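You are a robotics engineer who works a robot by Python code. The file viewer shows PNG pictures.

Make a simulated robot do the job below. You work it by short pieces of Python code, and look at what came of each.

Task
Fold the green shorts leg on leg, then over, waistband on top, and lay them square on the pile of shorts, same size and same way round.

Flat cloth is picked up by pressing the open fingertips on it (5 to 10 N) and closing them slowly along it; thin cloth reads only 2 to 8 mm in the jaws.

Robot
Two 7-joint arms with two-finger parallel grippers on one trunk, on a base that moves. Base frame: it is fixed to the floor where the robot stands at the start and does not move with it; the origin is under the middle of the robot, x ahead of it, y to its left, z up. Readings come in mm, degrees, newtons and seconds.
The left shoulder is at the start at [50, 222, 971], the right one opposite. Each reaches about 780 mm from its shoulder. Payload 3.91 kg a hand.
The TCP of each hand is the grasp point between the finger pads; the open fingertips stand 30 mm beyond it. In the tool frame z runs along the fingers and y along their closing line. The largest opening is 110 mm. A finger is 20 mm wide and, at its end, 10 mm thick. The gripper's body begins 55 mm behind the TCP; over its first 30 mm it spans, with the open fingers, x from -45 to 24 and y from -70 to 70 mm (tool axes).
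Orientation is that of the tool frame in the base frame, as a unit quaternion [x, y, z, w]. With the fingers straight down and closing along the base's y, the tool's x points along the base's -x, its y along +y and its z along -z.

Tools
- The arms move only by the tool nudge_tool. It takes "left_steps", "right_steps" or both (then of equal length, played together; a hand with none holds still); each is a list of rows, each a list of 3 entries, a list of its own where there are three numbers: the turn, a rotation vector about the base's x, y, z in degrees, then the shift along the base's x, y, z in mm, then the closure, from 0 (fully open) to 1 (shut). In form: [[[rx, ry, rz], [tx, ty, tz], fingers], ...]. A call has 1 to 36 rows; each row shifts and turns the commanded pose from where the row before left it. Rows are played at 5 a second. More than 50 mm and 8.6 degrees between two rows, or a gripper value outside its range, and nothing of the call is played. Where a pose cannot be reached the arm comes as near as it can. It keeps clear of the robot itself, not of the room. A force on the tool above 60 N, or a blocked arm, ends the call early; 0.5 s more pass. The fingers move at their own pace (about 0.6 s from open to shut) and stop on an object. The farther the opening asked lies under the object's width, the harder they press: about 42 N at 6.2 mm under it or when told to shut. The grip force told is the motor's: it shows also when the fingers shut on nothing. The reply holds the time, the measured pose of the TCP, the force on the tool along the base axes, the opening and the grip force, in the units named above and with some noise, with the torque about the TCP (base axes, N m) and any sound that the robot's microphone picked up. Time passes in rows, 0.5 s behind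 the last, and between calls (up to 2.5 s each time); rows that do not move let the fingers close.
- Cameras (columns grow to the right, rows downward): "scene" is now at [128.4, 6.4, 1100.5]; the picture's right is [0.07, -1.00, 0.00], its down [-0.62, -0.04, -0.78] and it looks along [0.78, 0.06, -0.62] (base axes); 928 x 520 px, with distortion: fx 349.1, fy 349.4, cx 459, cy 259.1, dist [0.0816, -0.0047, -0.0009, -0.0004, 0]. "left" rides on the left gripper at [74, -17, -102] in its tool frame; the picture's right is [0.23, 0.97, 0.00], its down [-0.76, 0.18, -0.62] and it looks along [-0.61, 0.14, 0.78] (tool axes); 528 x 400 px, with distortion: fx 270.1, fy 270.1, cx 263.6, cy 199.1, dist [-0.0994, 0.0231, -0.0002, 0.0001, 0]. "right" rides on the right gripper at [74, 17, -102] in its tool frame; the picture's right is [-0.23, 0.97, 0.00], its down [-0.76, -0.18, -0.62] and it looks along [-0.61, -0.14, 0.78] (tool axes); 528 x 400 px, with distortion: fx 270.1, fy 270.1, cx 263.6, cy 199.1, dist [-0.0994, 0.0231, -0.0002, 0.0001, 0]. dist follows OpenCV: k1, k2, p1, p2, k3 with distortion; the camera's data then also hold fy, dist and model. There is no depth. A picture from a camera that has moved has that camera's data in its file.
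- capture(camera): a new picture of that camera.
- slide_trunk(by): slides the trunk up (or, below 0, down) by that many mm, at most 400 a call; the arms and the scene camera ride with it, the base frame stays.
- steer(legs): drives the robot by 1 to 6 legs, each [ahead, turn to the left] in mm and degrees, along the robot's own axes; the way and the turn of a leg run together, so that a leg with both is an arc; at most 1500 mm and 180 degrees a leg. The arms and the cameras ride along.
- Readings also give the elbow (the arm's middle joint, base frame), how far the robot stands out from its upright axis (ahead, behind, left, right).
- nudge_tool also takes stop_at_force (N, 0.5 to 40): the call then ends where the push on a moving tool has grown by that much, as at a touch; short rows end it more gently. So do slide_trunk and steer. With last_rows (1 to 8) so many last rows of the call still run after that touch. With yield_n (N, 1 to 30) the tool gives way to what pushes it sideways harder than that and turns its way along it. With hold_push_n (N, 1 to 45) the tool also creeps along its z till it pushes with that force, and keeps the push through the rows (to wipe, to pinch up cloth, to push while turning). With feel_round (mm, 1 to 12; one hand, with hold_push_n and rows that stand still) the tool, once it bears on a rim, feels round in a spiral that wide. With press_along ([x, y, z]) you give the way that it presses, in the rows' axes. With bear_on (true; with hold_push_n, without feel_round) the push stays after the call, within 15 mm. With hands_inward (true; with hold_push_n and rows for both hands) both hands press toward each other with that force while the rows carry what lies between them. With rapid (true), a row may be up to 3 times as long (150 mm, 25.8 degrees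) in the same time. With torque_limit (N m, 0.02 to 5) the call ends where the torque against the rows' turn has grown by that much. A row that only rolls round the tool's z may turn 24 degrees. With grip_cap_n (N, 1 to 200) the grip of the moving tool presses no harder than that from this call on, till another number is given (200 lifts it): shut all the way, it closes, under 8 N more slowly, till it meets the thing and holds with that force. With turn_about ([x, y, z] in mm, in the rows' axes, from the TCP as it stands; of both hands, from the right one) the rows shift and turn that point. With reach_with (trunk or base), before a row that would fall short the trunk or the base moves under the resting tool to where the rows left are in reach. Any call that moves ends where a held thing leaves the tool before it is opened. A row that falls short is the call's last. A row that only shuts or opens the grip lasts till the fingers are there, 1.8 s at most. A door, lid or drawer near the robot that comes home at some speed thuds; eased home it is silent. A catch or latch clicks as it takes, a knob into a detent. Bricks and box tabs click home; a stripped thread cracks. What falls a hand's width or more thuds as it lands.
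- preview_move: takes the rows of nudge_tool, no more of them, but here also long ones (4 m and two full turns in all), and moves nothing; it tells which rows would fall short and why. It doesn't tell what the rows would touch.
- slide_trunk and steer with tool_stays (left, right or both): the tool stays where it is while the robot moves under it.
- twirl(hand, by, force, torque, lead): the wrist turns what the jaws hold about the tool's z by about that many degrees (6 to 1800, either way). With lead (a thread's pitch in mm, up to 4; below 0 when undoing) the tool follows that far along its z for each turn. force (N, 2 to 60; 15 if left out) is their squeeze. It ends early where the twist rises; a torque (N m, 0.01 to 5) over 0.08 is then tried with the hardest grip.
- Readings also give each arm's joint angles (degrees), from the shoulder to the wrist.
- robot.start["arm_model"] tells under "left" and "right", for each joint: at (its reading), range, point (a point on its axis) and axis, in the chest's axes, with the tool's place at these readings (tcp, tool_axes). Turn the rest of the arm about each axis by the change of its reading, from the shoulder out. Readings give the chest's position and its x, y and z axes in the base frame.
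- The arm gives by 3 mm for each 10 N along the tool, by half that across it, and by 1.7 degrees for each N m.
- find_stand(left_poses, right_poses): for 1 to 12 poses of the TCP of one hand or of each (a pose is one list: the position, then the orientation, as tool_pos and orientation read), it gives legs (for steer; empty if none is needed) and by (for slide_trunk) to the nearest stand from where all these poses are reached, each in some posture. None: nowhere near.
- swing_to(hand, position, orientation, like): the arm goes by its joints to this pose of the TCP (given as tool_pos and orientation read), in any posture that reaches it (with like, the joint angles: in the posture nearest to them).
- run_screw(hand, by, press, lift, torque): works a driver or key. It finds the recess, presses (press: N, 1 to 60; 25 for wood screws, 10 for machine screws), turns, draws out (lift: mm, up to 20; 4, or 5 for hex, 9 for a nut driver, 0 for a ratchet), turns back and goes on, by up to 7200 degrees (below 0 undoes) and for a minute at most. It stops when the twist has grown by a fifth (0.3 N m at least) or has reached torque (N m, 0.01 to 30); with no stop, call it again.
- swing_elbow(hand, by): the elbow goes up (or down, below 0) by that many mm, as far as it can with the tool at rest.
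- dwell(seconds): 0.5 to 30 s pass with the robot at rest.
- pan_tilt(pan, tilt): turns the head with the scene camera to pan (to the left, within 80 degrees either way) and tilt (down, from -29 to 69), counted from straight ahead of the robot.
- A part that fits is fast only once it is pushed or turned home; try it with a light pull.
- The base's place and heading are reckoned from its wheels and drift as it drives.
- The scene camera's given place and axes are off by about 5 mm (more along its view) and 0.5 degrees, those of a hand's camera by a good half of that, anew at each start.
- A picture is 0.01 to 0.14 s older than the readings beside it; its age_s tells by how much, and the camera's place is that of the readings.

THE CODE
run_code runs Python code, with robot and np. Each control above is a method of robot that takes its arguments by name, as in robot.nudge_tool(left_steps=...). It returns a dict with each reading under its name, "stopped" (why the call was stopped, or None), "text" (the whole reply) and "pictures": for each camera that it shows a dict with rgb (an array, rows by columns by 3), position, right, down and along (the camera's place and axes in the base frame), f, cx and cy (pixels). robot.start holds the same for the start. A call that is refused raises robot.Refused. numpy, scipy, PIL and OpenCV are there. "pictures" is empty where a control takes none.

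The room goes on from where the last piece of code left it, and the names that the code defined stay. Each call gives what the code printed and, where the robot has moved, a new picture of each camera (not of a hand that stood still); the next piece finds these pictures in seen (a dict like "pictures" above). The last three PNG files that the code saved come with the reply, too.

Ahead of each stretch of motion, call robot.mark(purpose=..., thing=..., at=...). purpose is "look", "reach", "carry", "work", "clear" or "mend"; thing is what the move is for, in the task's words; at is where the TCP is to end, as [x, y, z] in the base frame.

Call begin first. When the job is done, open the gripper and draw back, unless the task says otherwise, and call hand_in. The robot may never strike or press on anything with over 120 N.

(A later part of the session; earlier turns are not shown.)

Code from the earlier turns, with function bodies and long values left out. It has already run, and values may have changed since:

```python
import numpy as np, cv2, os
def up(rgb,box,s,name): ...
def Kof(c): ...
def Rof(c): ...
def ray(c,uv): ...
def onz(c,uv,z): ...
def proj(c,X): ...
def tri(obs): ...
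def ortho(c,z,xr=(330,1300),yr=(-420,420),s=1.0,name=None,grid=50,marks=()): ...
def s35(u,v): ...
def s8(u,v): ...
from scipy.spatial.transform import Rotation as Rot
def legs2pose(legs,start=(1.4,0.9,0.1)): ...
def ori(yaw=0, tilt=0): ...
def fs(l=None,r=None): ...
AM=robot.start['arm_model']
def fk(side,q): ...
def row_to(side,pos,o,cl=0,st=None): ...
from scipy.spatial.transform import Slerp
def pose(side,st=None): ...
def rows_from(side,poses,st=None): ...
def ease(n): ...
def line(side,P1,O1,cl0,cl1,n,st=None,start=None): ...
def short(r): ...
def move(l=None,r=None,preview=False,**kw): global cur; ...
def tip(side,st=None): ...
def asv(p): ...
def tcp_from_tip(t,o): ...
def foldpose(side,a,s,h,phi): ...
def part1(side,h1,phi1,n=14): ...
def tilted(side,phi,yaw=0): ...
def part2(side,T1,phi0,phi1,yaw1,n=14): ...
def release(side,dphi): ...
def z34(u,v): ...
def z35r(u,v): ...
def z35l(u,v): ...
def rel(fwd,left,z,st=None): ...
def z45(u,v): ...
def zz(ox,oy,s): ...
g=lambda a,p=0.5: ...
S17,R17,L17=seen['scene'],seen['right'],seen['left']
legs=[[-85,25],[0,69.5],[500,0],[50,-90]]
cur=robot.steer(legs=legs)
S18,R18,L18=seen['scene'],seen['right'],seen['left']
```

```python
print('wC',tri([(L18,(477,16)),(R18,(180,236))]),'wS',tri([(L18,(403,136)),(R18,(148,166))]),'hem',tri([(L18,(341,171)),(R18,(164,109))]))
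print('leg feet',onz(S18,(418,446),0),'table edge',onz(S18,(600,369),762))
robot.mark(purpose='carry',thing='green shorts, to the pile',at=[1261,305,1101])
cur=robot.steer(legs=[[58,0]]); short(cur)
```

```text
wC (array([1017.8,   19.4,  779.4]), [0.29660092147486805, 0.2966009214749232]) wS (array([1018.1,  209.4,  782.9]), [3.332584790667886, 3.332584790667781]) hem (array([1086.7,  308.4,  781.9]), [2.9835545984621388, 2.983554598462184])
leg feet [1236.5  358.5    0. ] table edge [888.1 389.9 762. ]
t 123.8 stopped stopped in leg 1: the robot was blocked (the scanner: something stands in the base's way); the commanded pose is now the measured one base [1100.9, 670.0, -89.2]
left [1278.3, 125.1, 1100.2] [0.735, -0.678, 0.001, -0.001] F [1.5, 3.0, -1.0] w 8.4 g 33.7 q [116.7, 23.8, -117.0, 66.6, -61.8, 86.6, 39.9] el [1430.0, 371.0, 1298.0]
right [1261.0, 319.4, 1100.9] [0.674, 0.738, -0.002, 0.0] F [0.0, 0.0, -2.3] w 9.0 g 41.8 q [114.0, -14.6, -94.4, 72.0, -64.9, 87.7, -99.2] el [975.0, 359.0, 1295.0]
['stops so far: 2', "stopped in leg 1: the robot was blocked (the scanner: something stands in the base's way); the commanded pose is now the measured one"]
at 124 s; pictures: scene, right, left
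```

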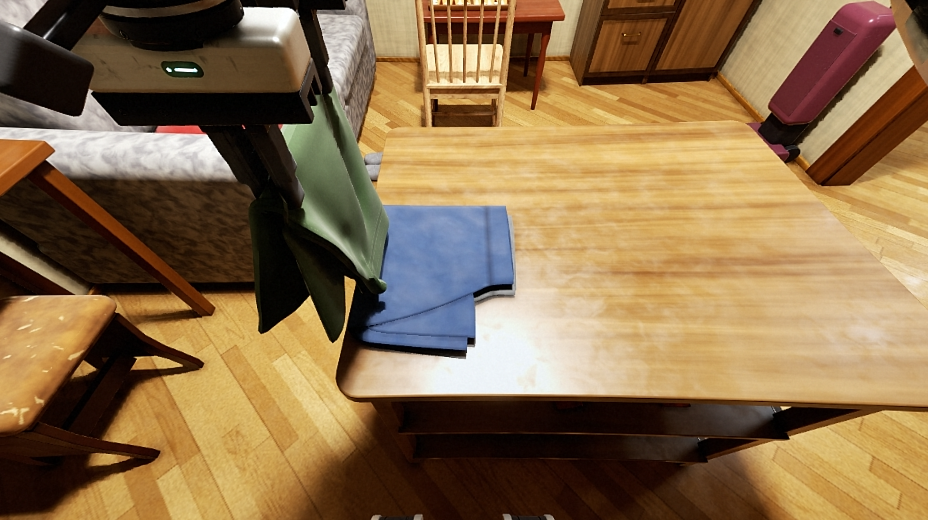

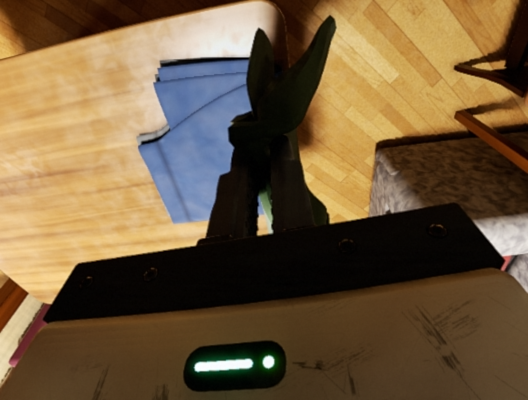

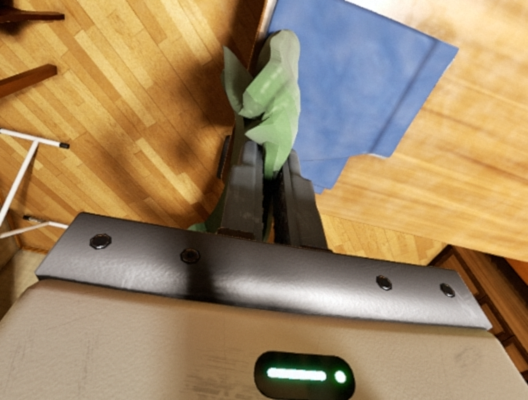

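```python
S19,R19,L19=seen['scene'],seen['right'],seen['left']
print(cur['chest position'],cur['chest axes'])
up(R19['rgb'],(120,40,280,240),5,'a.png'); up(L19['rgb'],(250,0,480,210),5,'b.png'); up(g(S19['rgb'],0.7),(330,190,540,370),6,'c.png')
```

```text
[1099.2, 669.5, 1180.8] [[0.0145, -0.9999, -0.0002], [0.9999, 0.0145, -0.0001], [0.0001, -0.0002, 1.0]]
at 124 s; pictures: a.png, b.png, c.png
```

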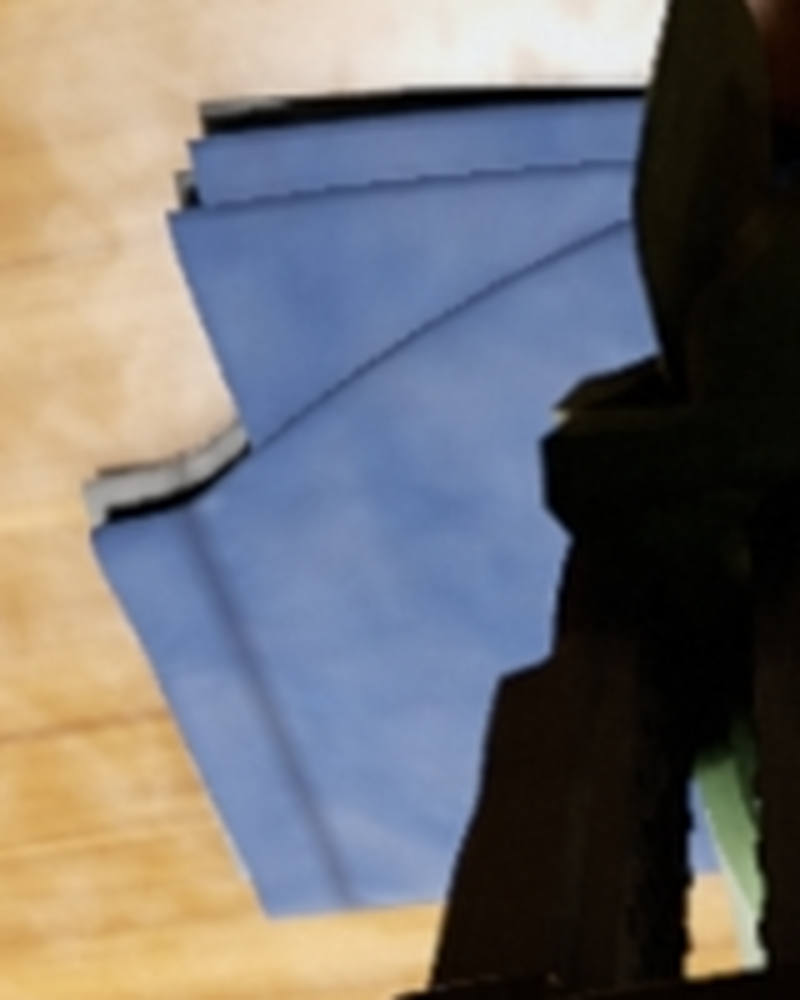

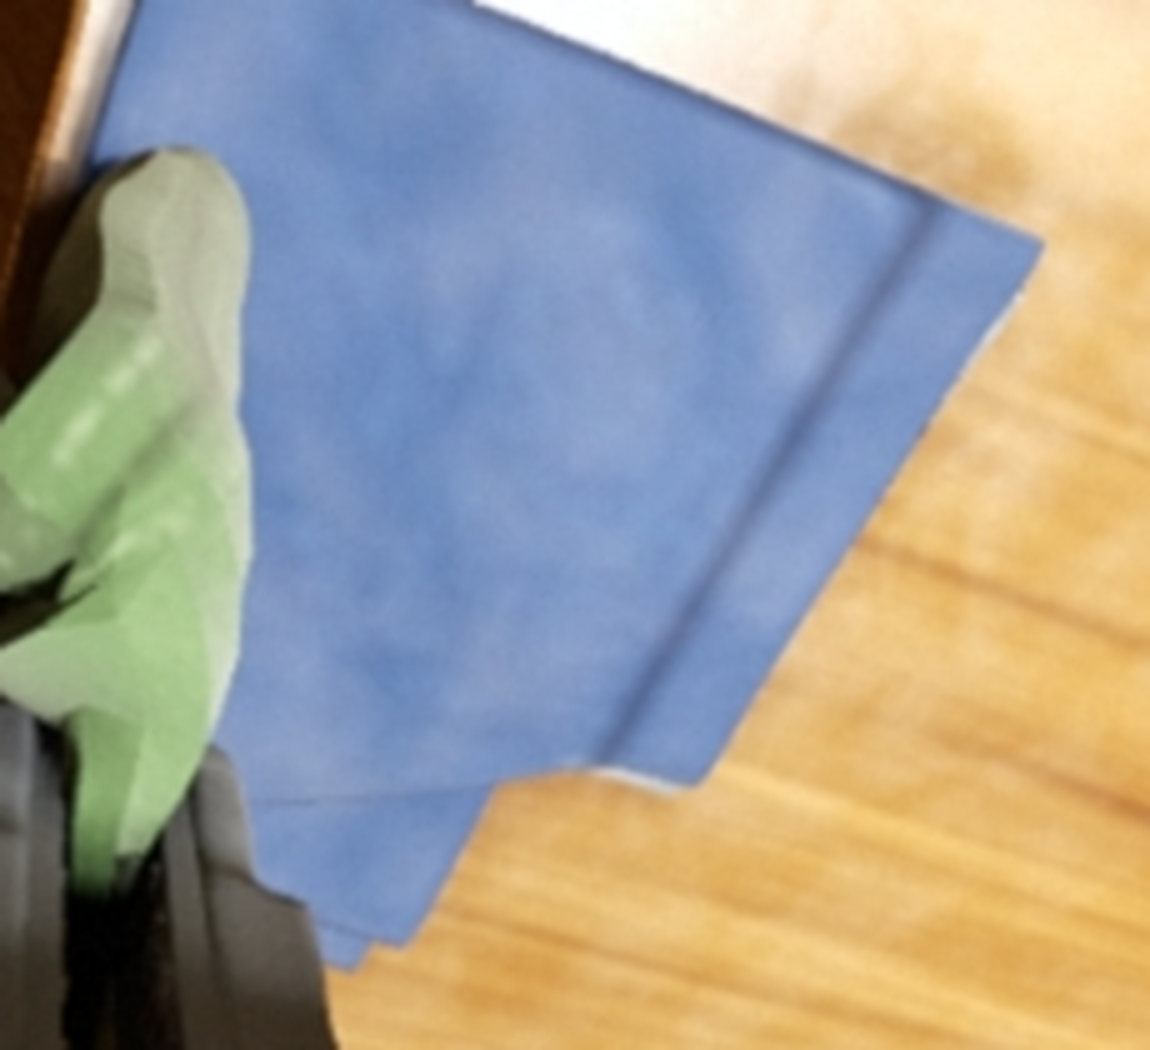

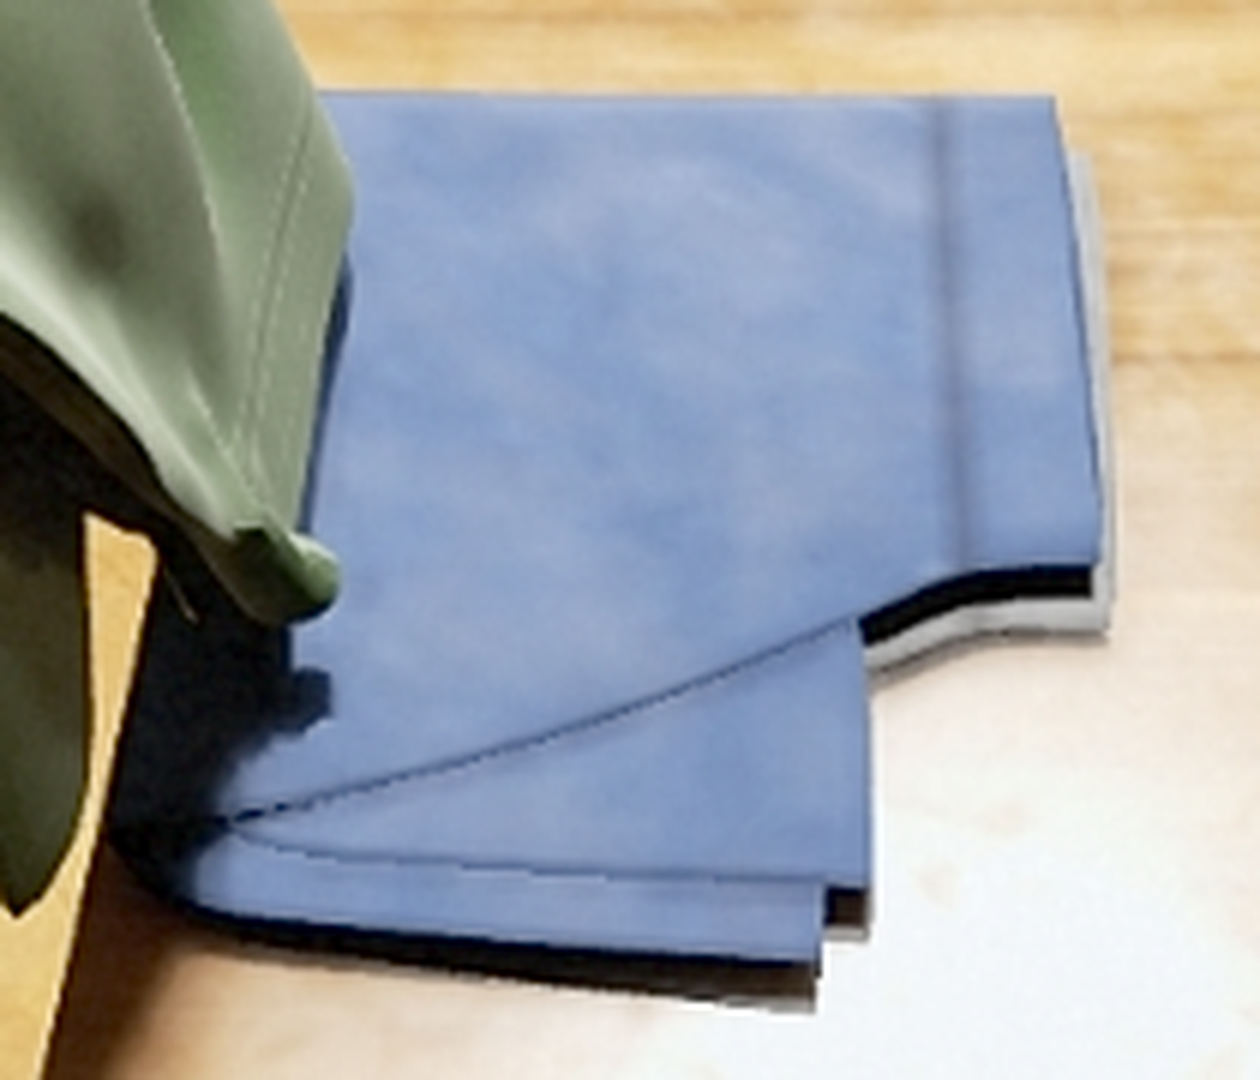

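```python
a=zz(120,40,5); b=zz(250,0,5); c=zz(330,190,6)
pts=dict(wC=(a(270,917),b(1045,243),c(1054,97)),wS=(a(92,537),b(700,785),c(1100,562)),hemU=(a(167,215),b(405,945),c(868,887)),hemL=(a(189,143),b(355,972),c(821,965)),seamC=(a(350,907),b(935,203),c(935,98)),seamS=(a(187,507),b(598,765),c(962,567)))
for n,(r_,l_,s_) in pts.items():
    print(n,tri([(R19,r_),(L19,l_)]),tri([(R19,r_),(L19,l_),(S19,s_)])[0],onz(S19,s_,788))
print('fold edge',onz(L19,b(138,0),785),onz(L19,b(92,160),785),'straight edge',onz(L19,b(475,0),785))
print('green waist centre corner',[onz(L19,b(175,148),z) for z in(805,820,835)])
print('green waist side corner',[onz(S19,c(310,615),z) for z in(805,820,835)], 'shadow',onz(S19,c(310,700),788))
```

```text
wC (array([1017.7,   19.3,  781.2]), [1.3588503179458575, 1.3588503179457754]) [1015.3   17.5  782.6] [1011.4   16.3  788. ]
wS (array([1018.6,  208.2,  784.9]), [2.297382875491173, 2.2973828754909293]) [1014.4  207.5  782. ] [1011.4  209.8  788. ]
hemU (array([1086. ,  308.3,  781.4]), [1.5752759757583543, 1.5752759757583754]) [1082.9  308.4  778.7] [1079.9  311.8  788. ]
hemL (array([1099.1,  327. ,  780.4]), [2.2029891566092723, 2.202989156608965]) [1095.4  327.9  775.9] [1092.1  333.1  788. ]
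seamC (array([1056.4,   22.4,  783.1]), [0.9692114917936788, 0.9692114917934718]) [1055.6   21.5  786.1] [1052.4   17.1  788. ]
seamS (array([1057.1,  213.7,  783.8]), [1.7426349818480085, 1.7426349818480722]) [1054.7  212.5  783.8] [1051.3  212.   788. ]
fold edge [1285.    52.4  785. ] [1284.5   91.8  785. ] straight edge [1202.3   24.2  785. ]
green waist centre corner [array([1265.8,   80.6,  805. ]), array([1267.2,   79.5,  820. ]), array([1268.5,   78.5,  835. ])]
green waist side corner [array([1232. ,  241.4,  805. ]), array([1227.9,  250.9,  820. ]), array([1223.9,  260.5,  835. ])] shadow [1232.4  258.   788. ]
at 124 s; pictures: none, as the robot has not moved
```

```python
ZP=784.; YA,YB=71.,265.
def laypose(side,x,z,phi,tau,dy=0):
    o=Rot.from_euler('z',0.6,degrees=True)*Rot.from_euler('y',phi,degrees=True)*Rot.from_euler('x',-tau,degrees=True)*ori(90 if side=='left' else -90)
    T=np.array([x+(1 if side=='left' else -1),(YA if side=='left' else YB)+dy+0.015*(x-1150),z])
    return tcp_from_tip(T,o),o
def tipline(side,P1,O1,n):
    T0=tip(side); T1=P1+30*O1.apply([0,0,1]); sl=Slerp([0,1],Rot.concatenate([pose(side)[1],O1]))
    return [(tcp_from_tip(T0+(T1-T0)*t,sl(min(t,1.))),sl(min(t,1.)),1.0) for t in ease(n)]
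lp=tipline('left',*laypose('left',1032,1066,48,5),16); rp=tipline('right',*laypose('right',1032,1066,48,0),16)
print(min(np.linalg.norm(a[0]-b[0]) for a,b in zip(lp,rp)),max(np.linalg.norm(a[0]-b[0]) for a,b in zip(lp,rp)))
way=[(1045,1030,48,5,0),(1090,1005,48,5,0),(1110,958,48,5,2),(1155,932,45,4,5),(1195,885,38,3,9),(1235,830,28,2,12),(1256,803,22,2,12)]
lq=lp+[(*laypose('left',x,z,p,tl),1.0) for x,z,p,tl,tr in way]; rq=rp+[(*laypose('right',x,z,p,tr),1.0) for x,z,p,tl,tr in way]
move(lq,rq,preview=True)
t=move(lp,rp,preview=True)
if 'every row' in t:
    robot.mark(purpose='carry',thing='green shorts, onto the pile',at=rp[-1][0].tolist())
    move(lp,rp)
```

```text
191.3956848253245 194.9226358084174
right hand would fall short: row 20, 21, 22, 23 (row 20: joint 2, 6 at its end (1 is at the shoulder); short by 39.0 mm and 3.0 degrees; no clear posture reaches the last pose from here; it does with the tool turned by [1.0, -15.0, 3.0] degrees about the base axes; with reach_with the robot looks for a place from which the rows are in reach)
every row is in reach
t 127.8 stopped None base [1100.9, 670.0, -89.2]
left [1054.8, 72.6, 1085.4] [0.661, -0.629, -0.258, 0.318] F [5.0, 1.6, 0.8] w 8.1 g 33.2 q [95.2, 10.3, -94.1, 50.0, -46.5, 58.1, 30.7] el [1360.0, 328.0, 1206.0]
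right [1052.6, 263.2, 1086.2] [0.643, 0.649, -0.29, -0.284] F [0.9, 0.0, -2.8] w 7.5 g 37.3 q [121.9, -9.5, -122.2, 80.2, -63.5, 110.1, -108.6] el [947.0, 365.0, 1325.0]
["left joints allow a turn about the tool's z of: [210.0, -160.0]", "right joints allow a turn about the tool's z of: [110.0, -60.0]", 'stops so far: 2']
at 128 s; pictures: scene, right, left
```

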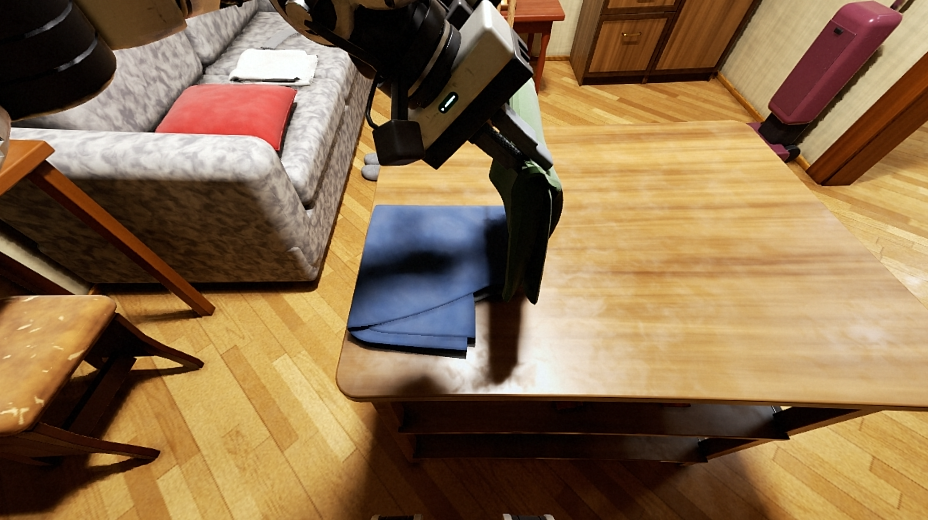

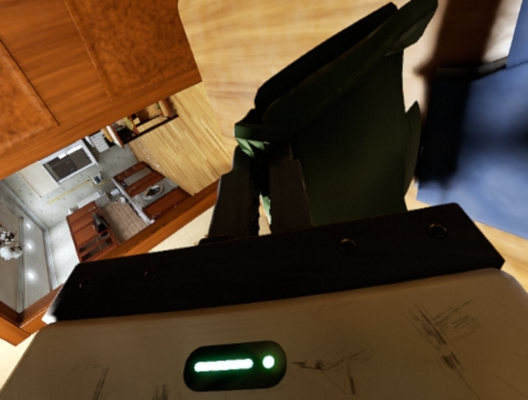

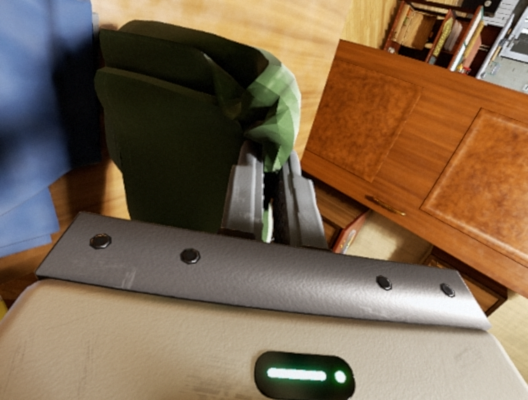

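```python
S20,R20,L20=seen['scene'],seen['right'],seen['left']
from scipy.optimize import least_squares
def ik(side,P,Oo,base,cz,q0,margin=1.5):
    Rb=Rot.from_euler('z',base[2],degrees=True)
    Pc=Rb.inv().apply(np.array(P)-[base[0],base[1],cz]); Rc=(Rb.inv()*Oo)
    rg=np.array(AM[side]['range']); lo,hi=rg[:,0]+margin,rg[:,1]-margin
    lo[3]=14
    def f(q):
        p,Rm,_=fk(side,q)
        return np.r_[p-Pc,3*(Rot.from_matrix(Rm)*Rc.inv()).as_rotvec(degrees=True),0.003*(q-q0)]
    r=least_squares(f,np.clip(q0,lo+.1,hi-.1),bounds=(lo,hi),max_nfev=60)
    return r.x,np.linalg.norm(r.fun[:6])
qR=np.array(cur['right_joint angles']);qL=np.array(cur['left_joint angles'])
for cz in (1181,1100):
  for bx in (1099,1170,1240):
    out=[]
    for x,z in((1110,958),(1155,932),(1195,885),(1235,830),(1256,803)):
        best=None
        for phi in range(50,-15,-5):
            q,e=ik('right',*laypose('right',x,z,phi,4),(bx,670,-89.2),cz,qR)
            if e<1.5: best=phi;break
        out.append(best)
    print(cz,bx,'right max phi',out)
```

```text
1181 1099 right max phi [45, 35, 25, 10, 5]
1181 1170 right max phi [50, 50, 40, 30, 25]
1181 1240 right max phi [50, 50, 50, 45, 40]
1100 1099 right max phi [45, 35, 25, 15, 5]
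1100 1170 right max phi [50, 50, 40, 30, 25]
1100 1240 right max phi [50, 50, 50, 50, 45]
at 128 s; pictures: none, as the robot has not moved
```

```python
up(g(S20['rgb'],0.45),(450,130,590,330),5,'c.png'); up(g(R20['rgb'],0.45),(220,0,480,240),4,'a.png'); up(g(L20['rgb'],0.55),(40,0,320,240),4,'b.png')
```

```text
at 128 s; pictures: c.png, a.png, b.png
```

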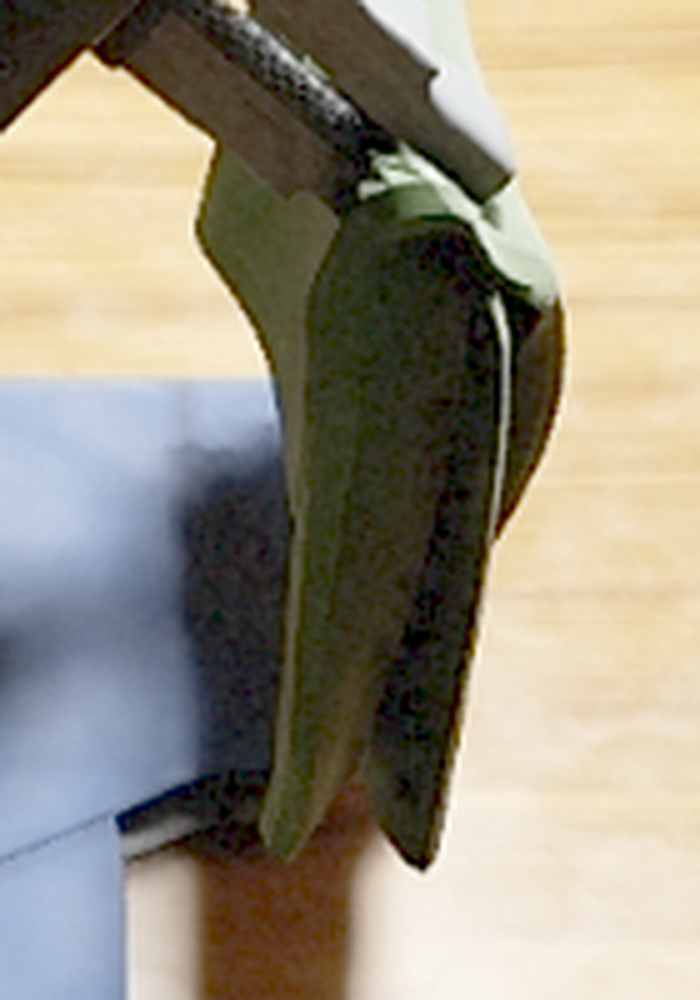

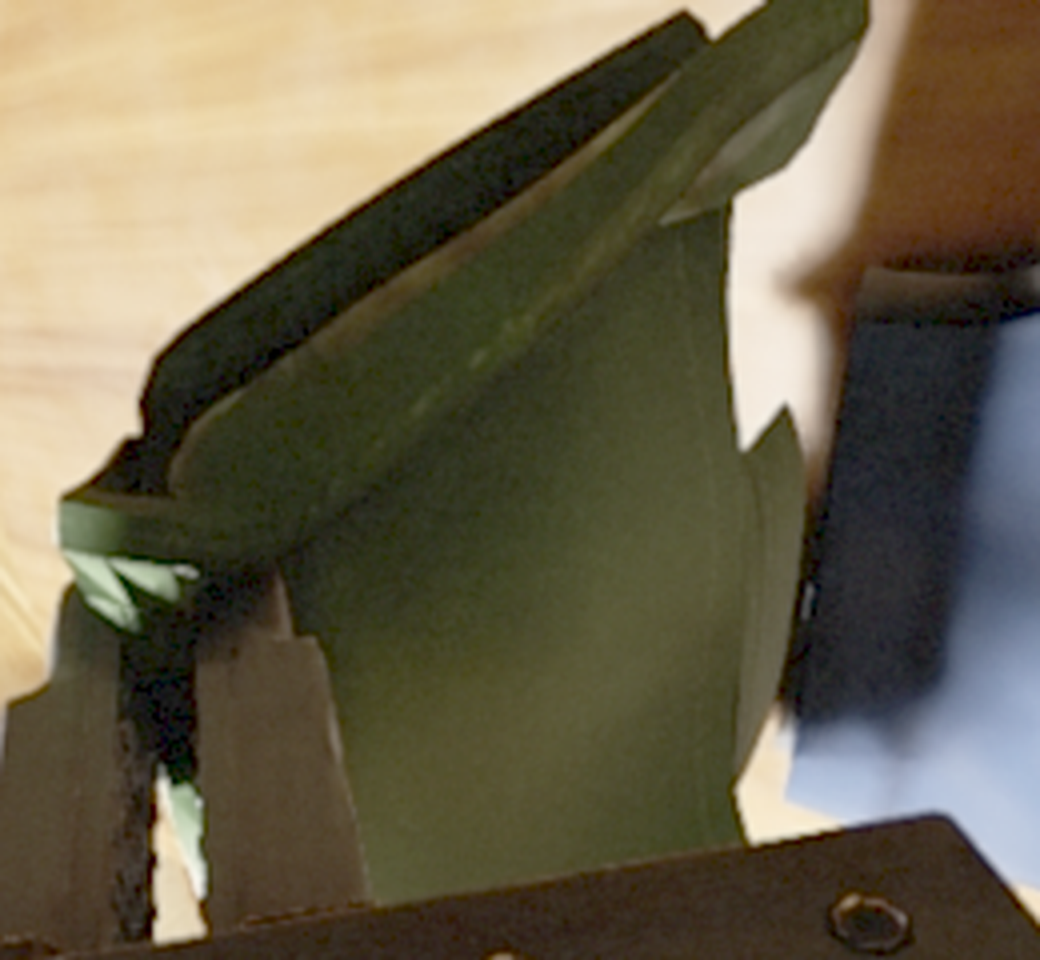

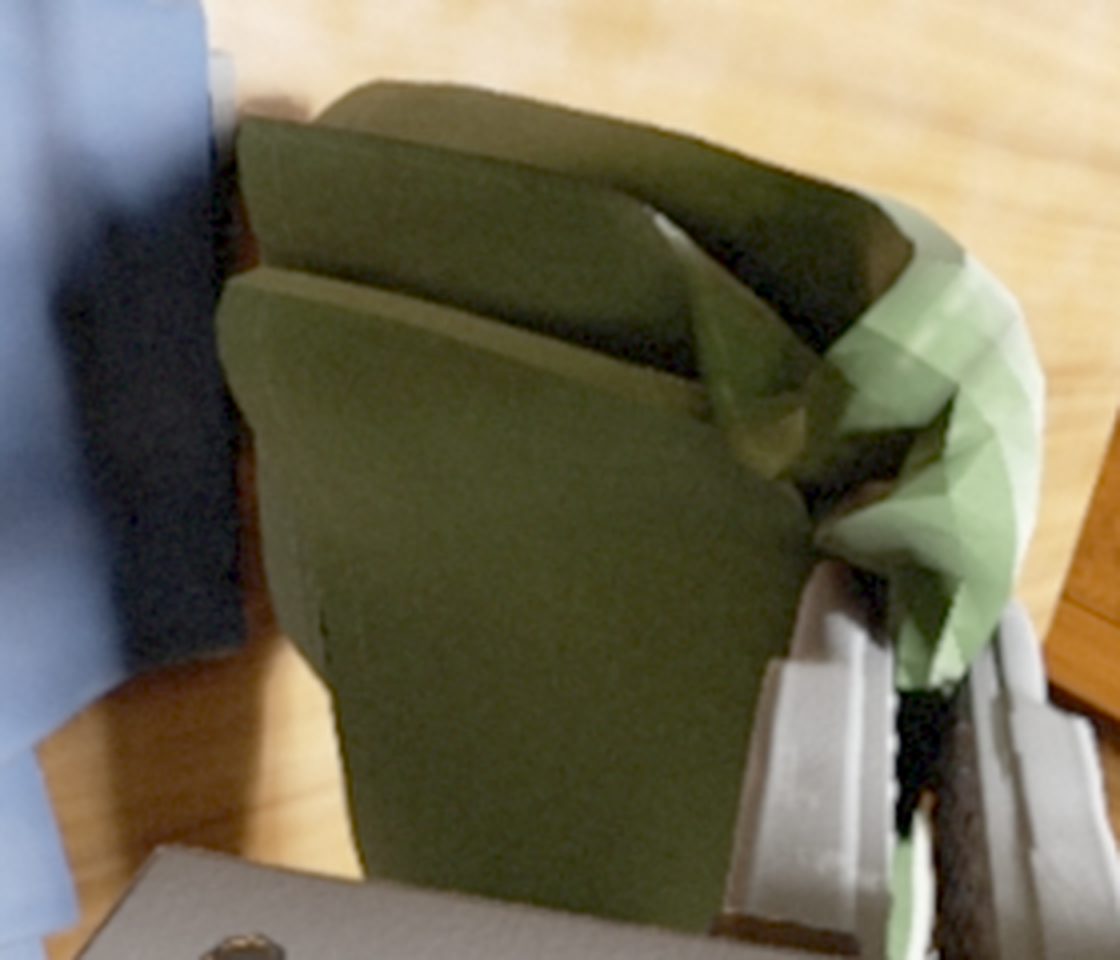

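```python
s_=zz(450,130,5); r_=zz(220,0,4); l_=zz(40,0,4)
print('inner leg hem corner',tri([(S20,s_(424,870)),(R20,r_(686,12))]))
print('outer leg hem corner',[onz(S20,s_(288,860),z).round().tolist() for z in(885,900,915)],[onz(R20,r_(868,15),z).round().tolist() for z in(900,915,930)])
print('waist side corner R',[onz(R20,r_(787,405),z).round().tolist() for z in(810,825,840)])
print('waist mid R',[onz(R20,r_(798,600),z).round().tolist() for z in(810,825,840)])
print('outer hem mid R',[onz(R20,r_(738,500),z).round().tolist() for z in(885,900,915)])
for n,uv in dict(innerhem_low=(243,120),innerhem_out=(232,285),waistC=(320,120),waistmid=(275,620),outmid=(330,700)).items():
    print(n,[onz(L20,l_(*uv),z).round().tolist() for z in(810,825,870,885,900,915)])
print('pile wC',onz(L20,l_(205,0),784),onz(L20,l_(245,640),784),onz(R20,r_(787,795),784),onz(R20,r_(855,320),784))
```

```text
inner leg hem corner (array([1003.8,  306.8,  879.1]), [2.700792496140048, 2.700792496139734])
outer leg hem corner [[1039.0, 306.0, 885.0], [1041.0, 315.0, 900.0], [1043.0, 324.0, 915.0]] [[1052.0, 307.0, 900.0], [1057.0, 309.0, 915.0], [1062.0, 311.0, 930.0]]
waist side corner R [[1008.0, 193.0, 810.0], [1014.0, 200.0, 825.0], [1020.0, 206.0, 840.0]]
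waist mid R [[1019.0, 127.0, 810.0], [1024.0, 137.0, 825.0], [1030.0, 146.0, 840.0]]
outer hem mid R [[1028.0, 199.0, 885.0], [1034.0, 207.0, 900.0], [1041.0, 215.0, 915.0]]
innerhem_low [[1015.0, 43.0, 810.0], [1021.0, 42.0, 825.0], [1039.0, 37.0, 870.0], [1045.0, 36.0, 885.0], [1051.0, 34.0, 900.0], [1057.0, 32.0, 915.0]]
innerhem_out [[1020.0, 85.0, 810.0], [1026.0, 82.0, 825.0], [1043.0, 72.0, 870.0], [1049.0, 68.0, 885.0], [1054.0, 65.0, 900.0], [1060.0, 61.0, 915.0]]
waistC [[995.0, 41.0, 810.0], [1002.0, 39.0, 825.0], [1022.0, 35.0, 870.0], [1029.0, 34.0, 885.0], [1036.0, 32.0, 900.0], [1043.0, 31.0, 915.0]]
waistmid [[1013.0, 191.0, 810.0], [1019.0, 183.0, 825.0], [1037.0, 158.0, 870.0], [1043.0, 150.0, 885.0], [1049.0, 142.0, 900.0], [1055.0, 134.0, 915.0]]
outmid [[996.0, 226.0, 810.0], [1003.0, 216.0, 825.0], [1023.0, 187.0, 870.0], [1030.0, 177.0, 885.0], [1037.0, 168.0, 900.0], [1043.0, 158.0, 915.0]]
pile wC [1013.9   17.7  784. ] [1013.9  210.4  784. ] [1016.7   21.4  784. ] [1015.9  211.2  784. ]
at 128 s; pictures: none, as the robot has not moved
```

```python
def lay(way,dyl=-2,dyr=-2):
    return ([(*laypose('left',x,z,pl,tl,dyl),1.0) for x,z,pl,tl,pr,tr in way],[(*laypose('right',x,z,pr,tr,dyr),1.0) for x,z,pl,tl,pr,tr in way])
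way1=[(1030,1058,48,5,48,0),(1028,1045,48,5,48,0),(1029,1034,48,5,48,0),(1036,1026,48,5,48,0),(1047,1020,48,5,48,0),(1058,1012,48,5,48,0),(1066,1001,48,5,48,0),(1071,988,48,5,48,0),(1073,975,48,5,47,0),(1077,963,48,5,46,0),(1087,954,48,5,45,1),(1100,947,48,5,44,1),(1113,941,48,5,42,2),(1125,934,47,5,40,2),(1135,927,46,5,38,3)]
way2=[(1147,917,45,5,35,3),(1160,906,44,4,32,4),(1173,894,43,4,29,4),(1186,881,42,4,26,4),(1199,867,41,3,22,4),(1211,853,40,3,18,4),(1222,840,39,3,14,4),(1232,828,38,2,11,4),(1241,818,37,2,8,4),(1248,810,36,2,6,4),(1253,805,35,2,4,4)]
move(*lay(way1+way2),preview=True)
lp,rp=lay(way1)
t=move(lp,rp,preview=True)
if 'every row' in t:
    robot.mark(purpose='carry',thing='green shorts, onto the pile',at=lay(way2)[1][-1][0].tolist())
    move(lp,rp)
```

```text
every row is in reach
every row is in reach
t 133.1 stopped None base [1100.9, 670.0, -89.2]
left [1157.5, 71.8, 947.9] [0.666, -0.634, -0.248, 0.305] F [3.5, 1.5, 0.3] w 8.1 g 33.4 q [81.1, 21.8, -94.1, 52.2, -48.2, 55.8, 14.9] el [1418.0, 344.0, 1135.0]
right [1152.9, 265.0, 950.4] [0.659, 0.678, -0.247, -0.213] F [-1.1, -1.7, 0.4] w 7.5 g 37.8 q [98.9, -23.3, -120.6, 60.6, -75.6, 102.0, -103.5] el [1015.0, 354.0, 1211.0]
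["left joints allow a turn about the tool's z of: [190.0, -180.0]", "right joints allow a turn about the tool's z of: [270.0, -70.0]", 'stops so far: 2']
at 133 s; pictures: scene, right, left
```

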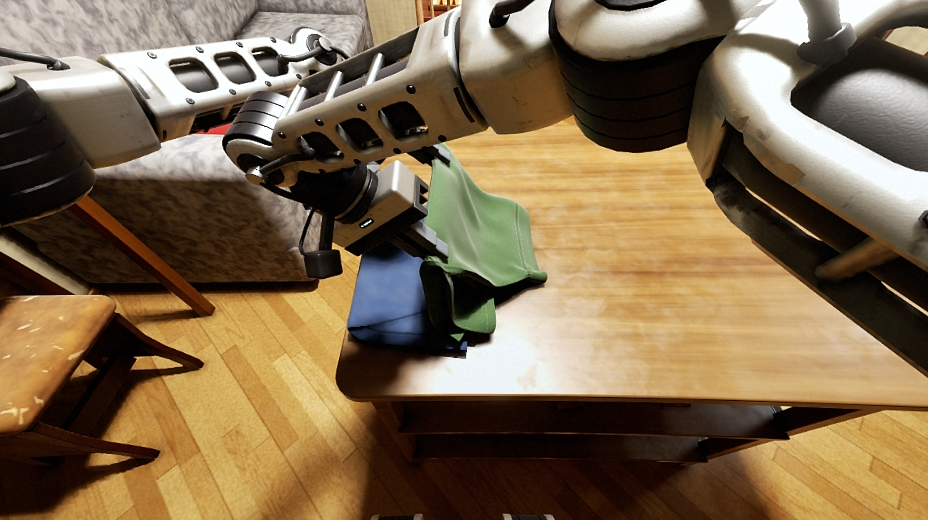

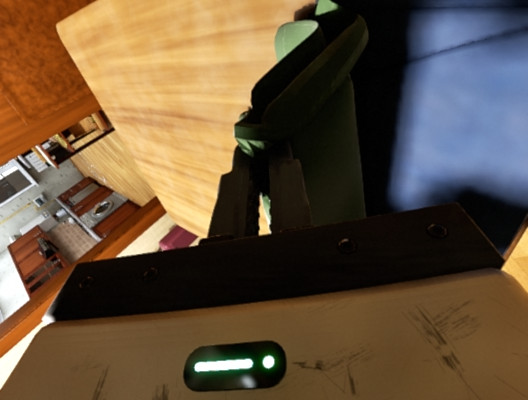

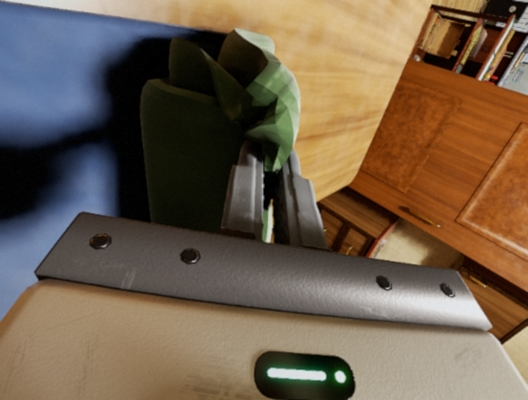

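```python
S21,R21,L21=seen['scene'],seen['right'],seen['left']
up(g(S21['rgb'],0.5),(390,180,570,370),5.5,'c.png'); up(g(R21['rgb'],0.4),(220,0,440,240),4,'a.png'); up(g(L21['rgb'],0.45),(100,0,320,240),4,'b.png')
for uv in((527,207),(546,279),(492,333)): print(onz(S21,uv,790))
```

```text
[967.7  22.7 790. ]
[954. 202. 790.]
[1052.3  305.5  790. ]
at 133 s; pictures: c.png, a.png, b.png
```

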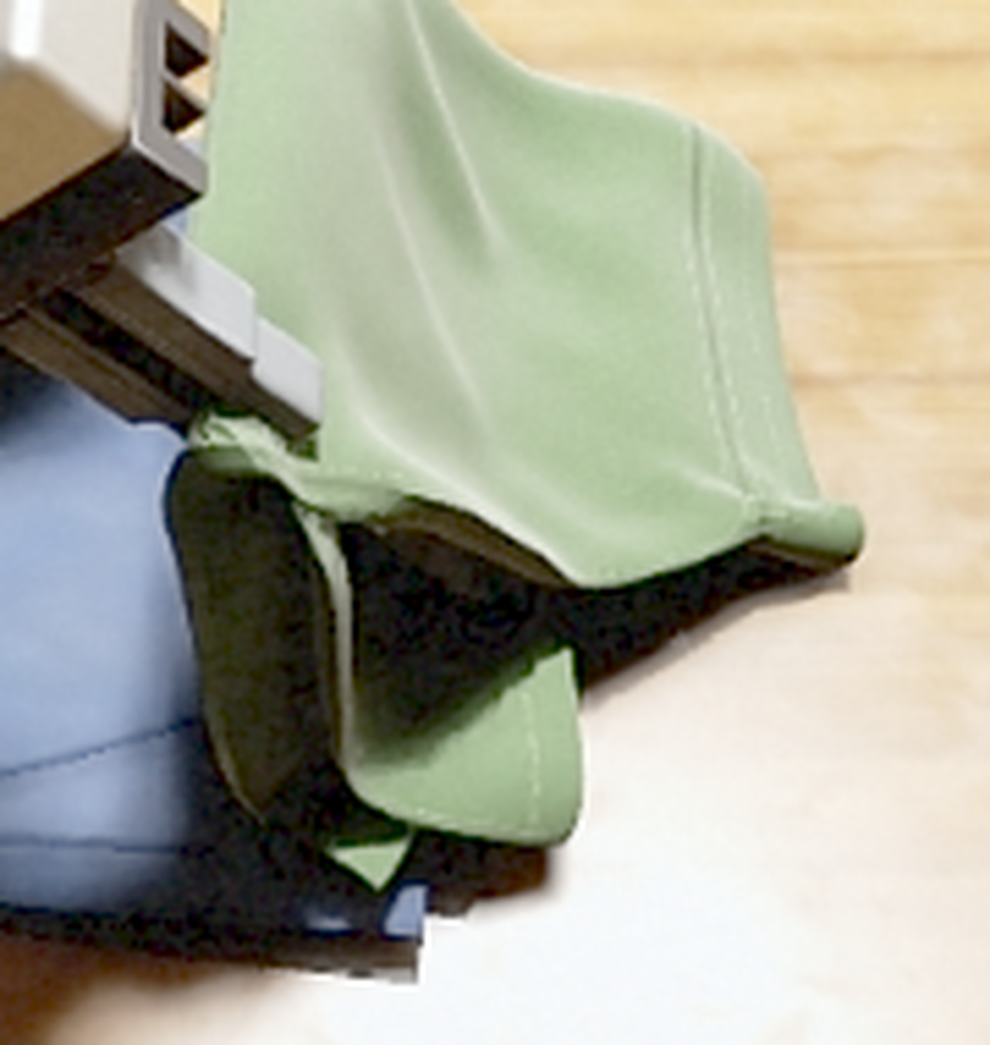

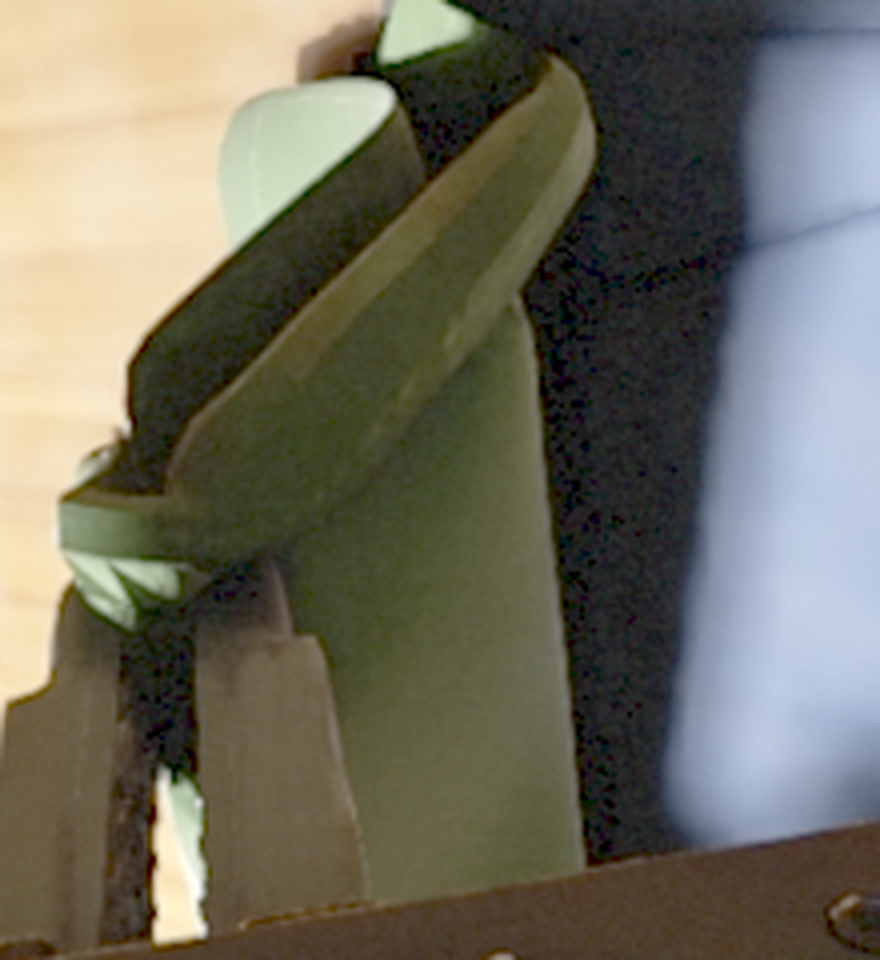

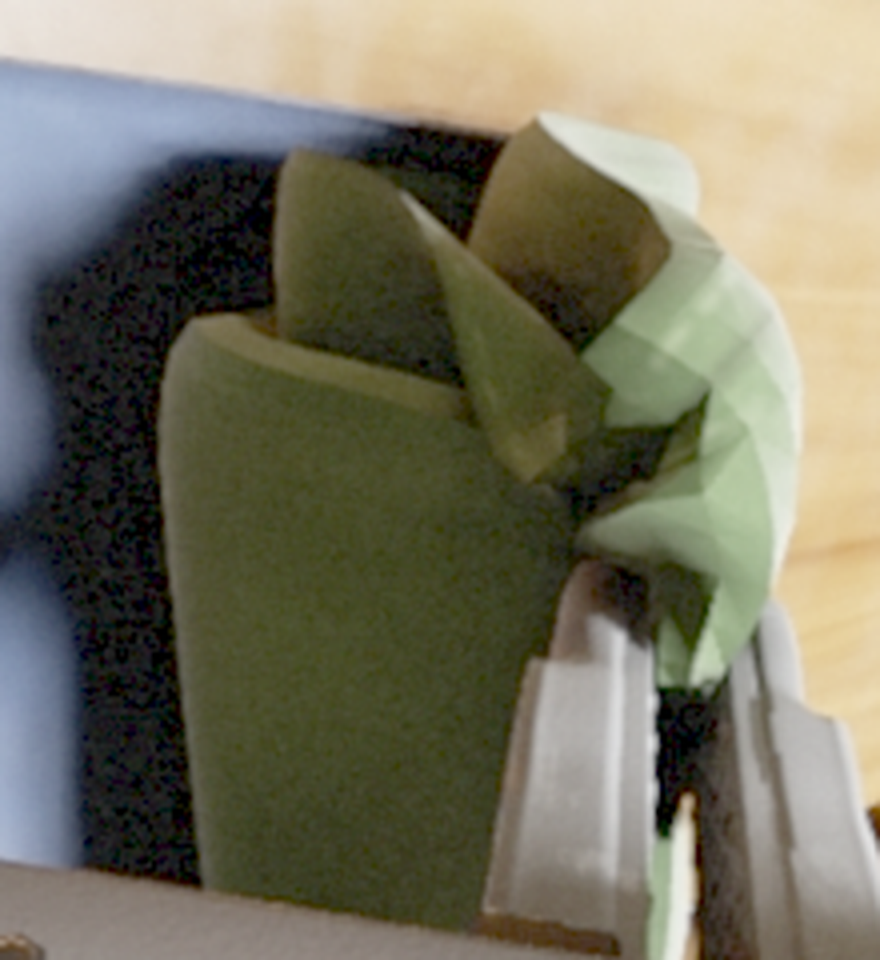

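```python
way2=[(1143,920,45,5,36,3),(1156,909,44,4,33,4),(1171,896,43,4,29,4),(1186,881,42,4,26,4),(1199,867,41,3,22,4),(1211,853,40,3,18,4),(1222,840,39,3,14,4),(1232,829,38,2,11,4),(1241,820,37,2,8,4),(1248,814,36,2,6,4),(1253,811,35,2,4,4)]
lp,rp=lay(way2,-1,-1)
t=move(lp,rp,preview=True)
if 'every row' in t:
    robot.mark(purpose='carry',thing='green shorts, onto the pile',at=rp[-1][0].tolist())
    move(lp,rp)
```

```text
every row is in reach
t 136.0 stopped None base [1100.9, 670.0, -89.2]
left [1271.1, 73.1, 836.6] [0.681, -0.668, -0.198, 0.226] F [0.9, 2.5, 2.0] w 8.4 g 33.6 q [72.9, 19.4, -98.2, 29.7, -48.2, 65.0, -4.2] el [1406.0, 350.0, 1093.9]
right [1253.5, 267.4, 841.7] [0.702, 0.71, -0.055, -0.001] F [-2.4, -0.8, -2.2] w 7.5 g 36.4 q [80.8, -21.3, -112.2, 55.8, -91.9, 73.3, -99.8] el [1007.0, 353.0, 1130.0]
["left joints allow a turn about the tool's z of: [170.0, -180.0]", "right joints allow a turn about the tool's z of: [270.0, -70.0]", 'stops so far: 2']
at 136 s; pictures: scene, right, left
```

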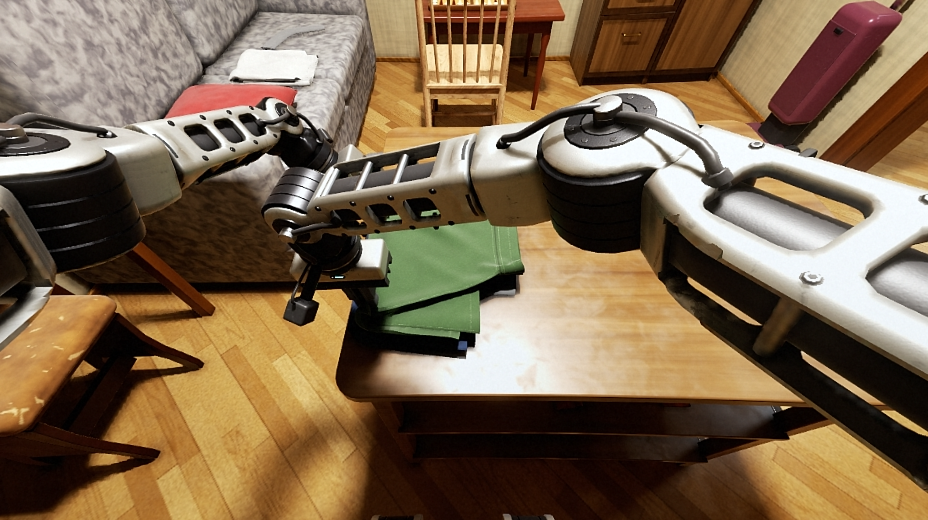

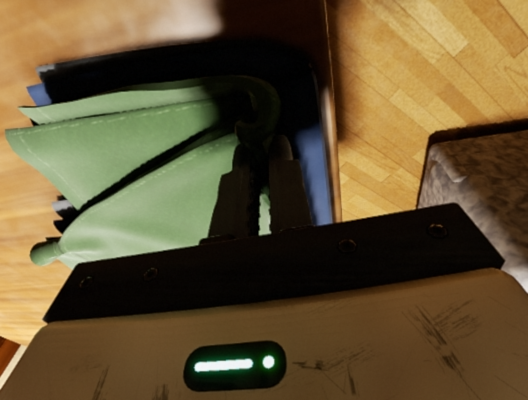

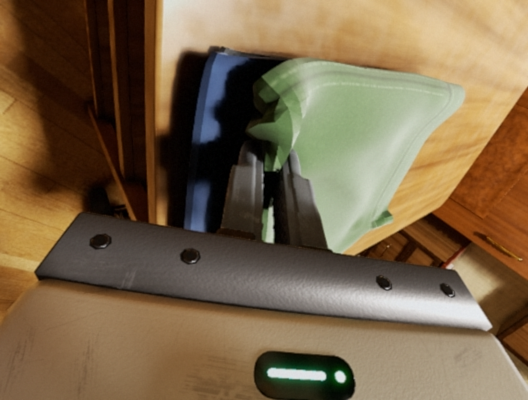

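```python
S22,R22,L22=seen['scene'],seen['right'],seen['left']
pile=[(1016,19),(1016,209),(1085,308),(1098,327),(1284,24),(1284,300)]
ortho(S22,797,xr=(940,1340),yr=(-30,400),s=2.3,name='c.png',marks=pile)
up(g(L22['rgb'],0.8),(160,20,490,260),4,'b.png')
up(g(R22['rgb'],0.6),(0,20,360,280),3.6,'a.png')
print('waist centre corner',[onz(L22,(464,90),z).round().tolist() for z in(790,797,804)])
print('centre fold',[onz(L22,uv,800).round().tolist() for uv in((420,77),(360,66),(300,58))])
print('pile corner',onz(L22,(212,50),782))
print('waist side',tri([(S22,(523,269)),(R22,(32,256))]),'hem',tri([(S22,(479,333)),(R22,(6,131))]),tri([(S22,(460,340)),(R22,(19,109))]))
```

```text
waist centre corner [[931.0, 19.0, 790.0], [955.0, 18.0, 797.0], [978.0, 17.0, 804.0]]
centre fold [[1091.0, 16.0, 800.0], [1181.0, 18.0, 800.0], [1236.0, 20.0, 800.0]]
pile corner [1277.8   25.6  782. ]
waist side (array([995.3, 192.5, 808.3]), [1.2623817042706436, 1.262381704270693]) hem (array([1072.4,  306.1,  789.7]), [0.7550052630267148, 0.7550052630266599]) (array([1101.8,  318.8,  793. ]), [0.10500151624854072, 0.10500151624837548])
at 136 s; pictures: c.png, b.png, a.png
```

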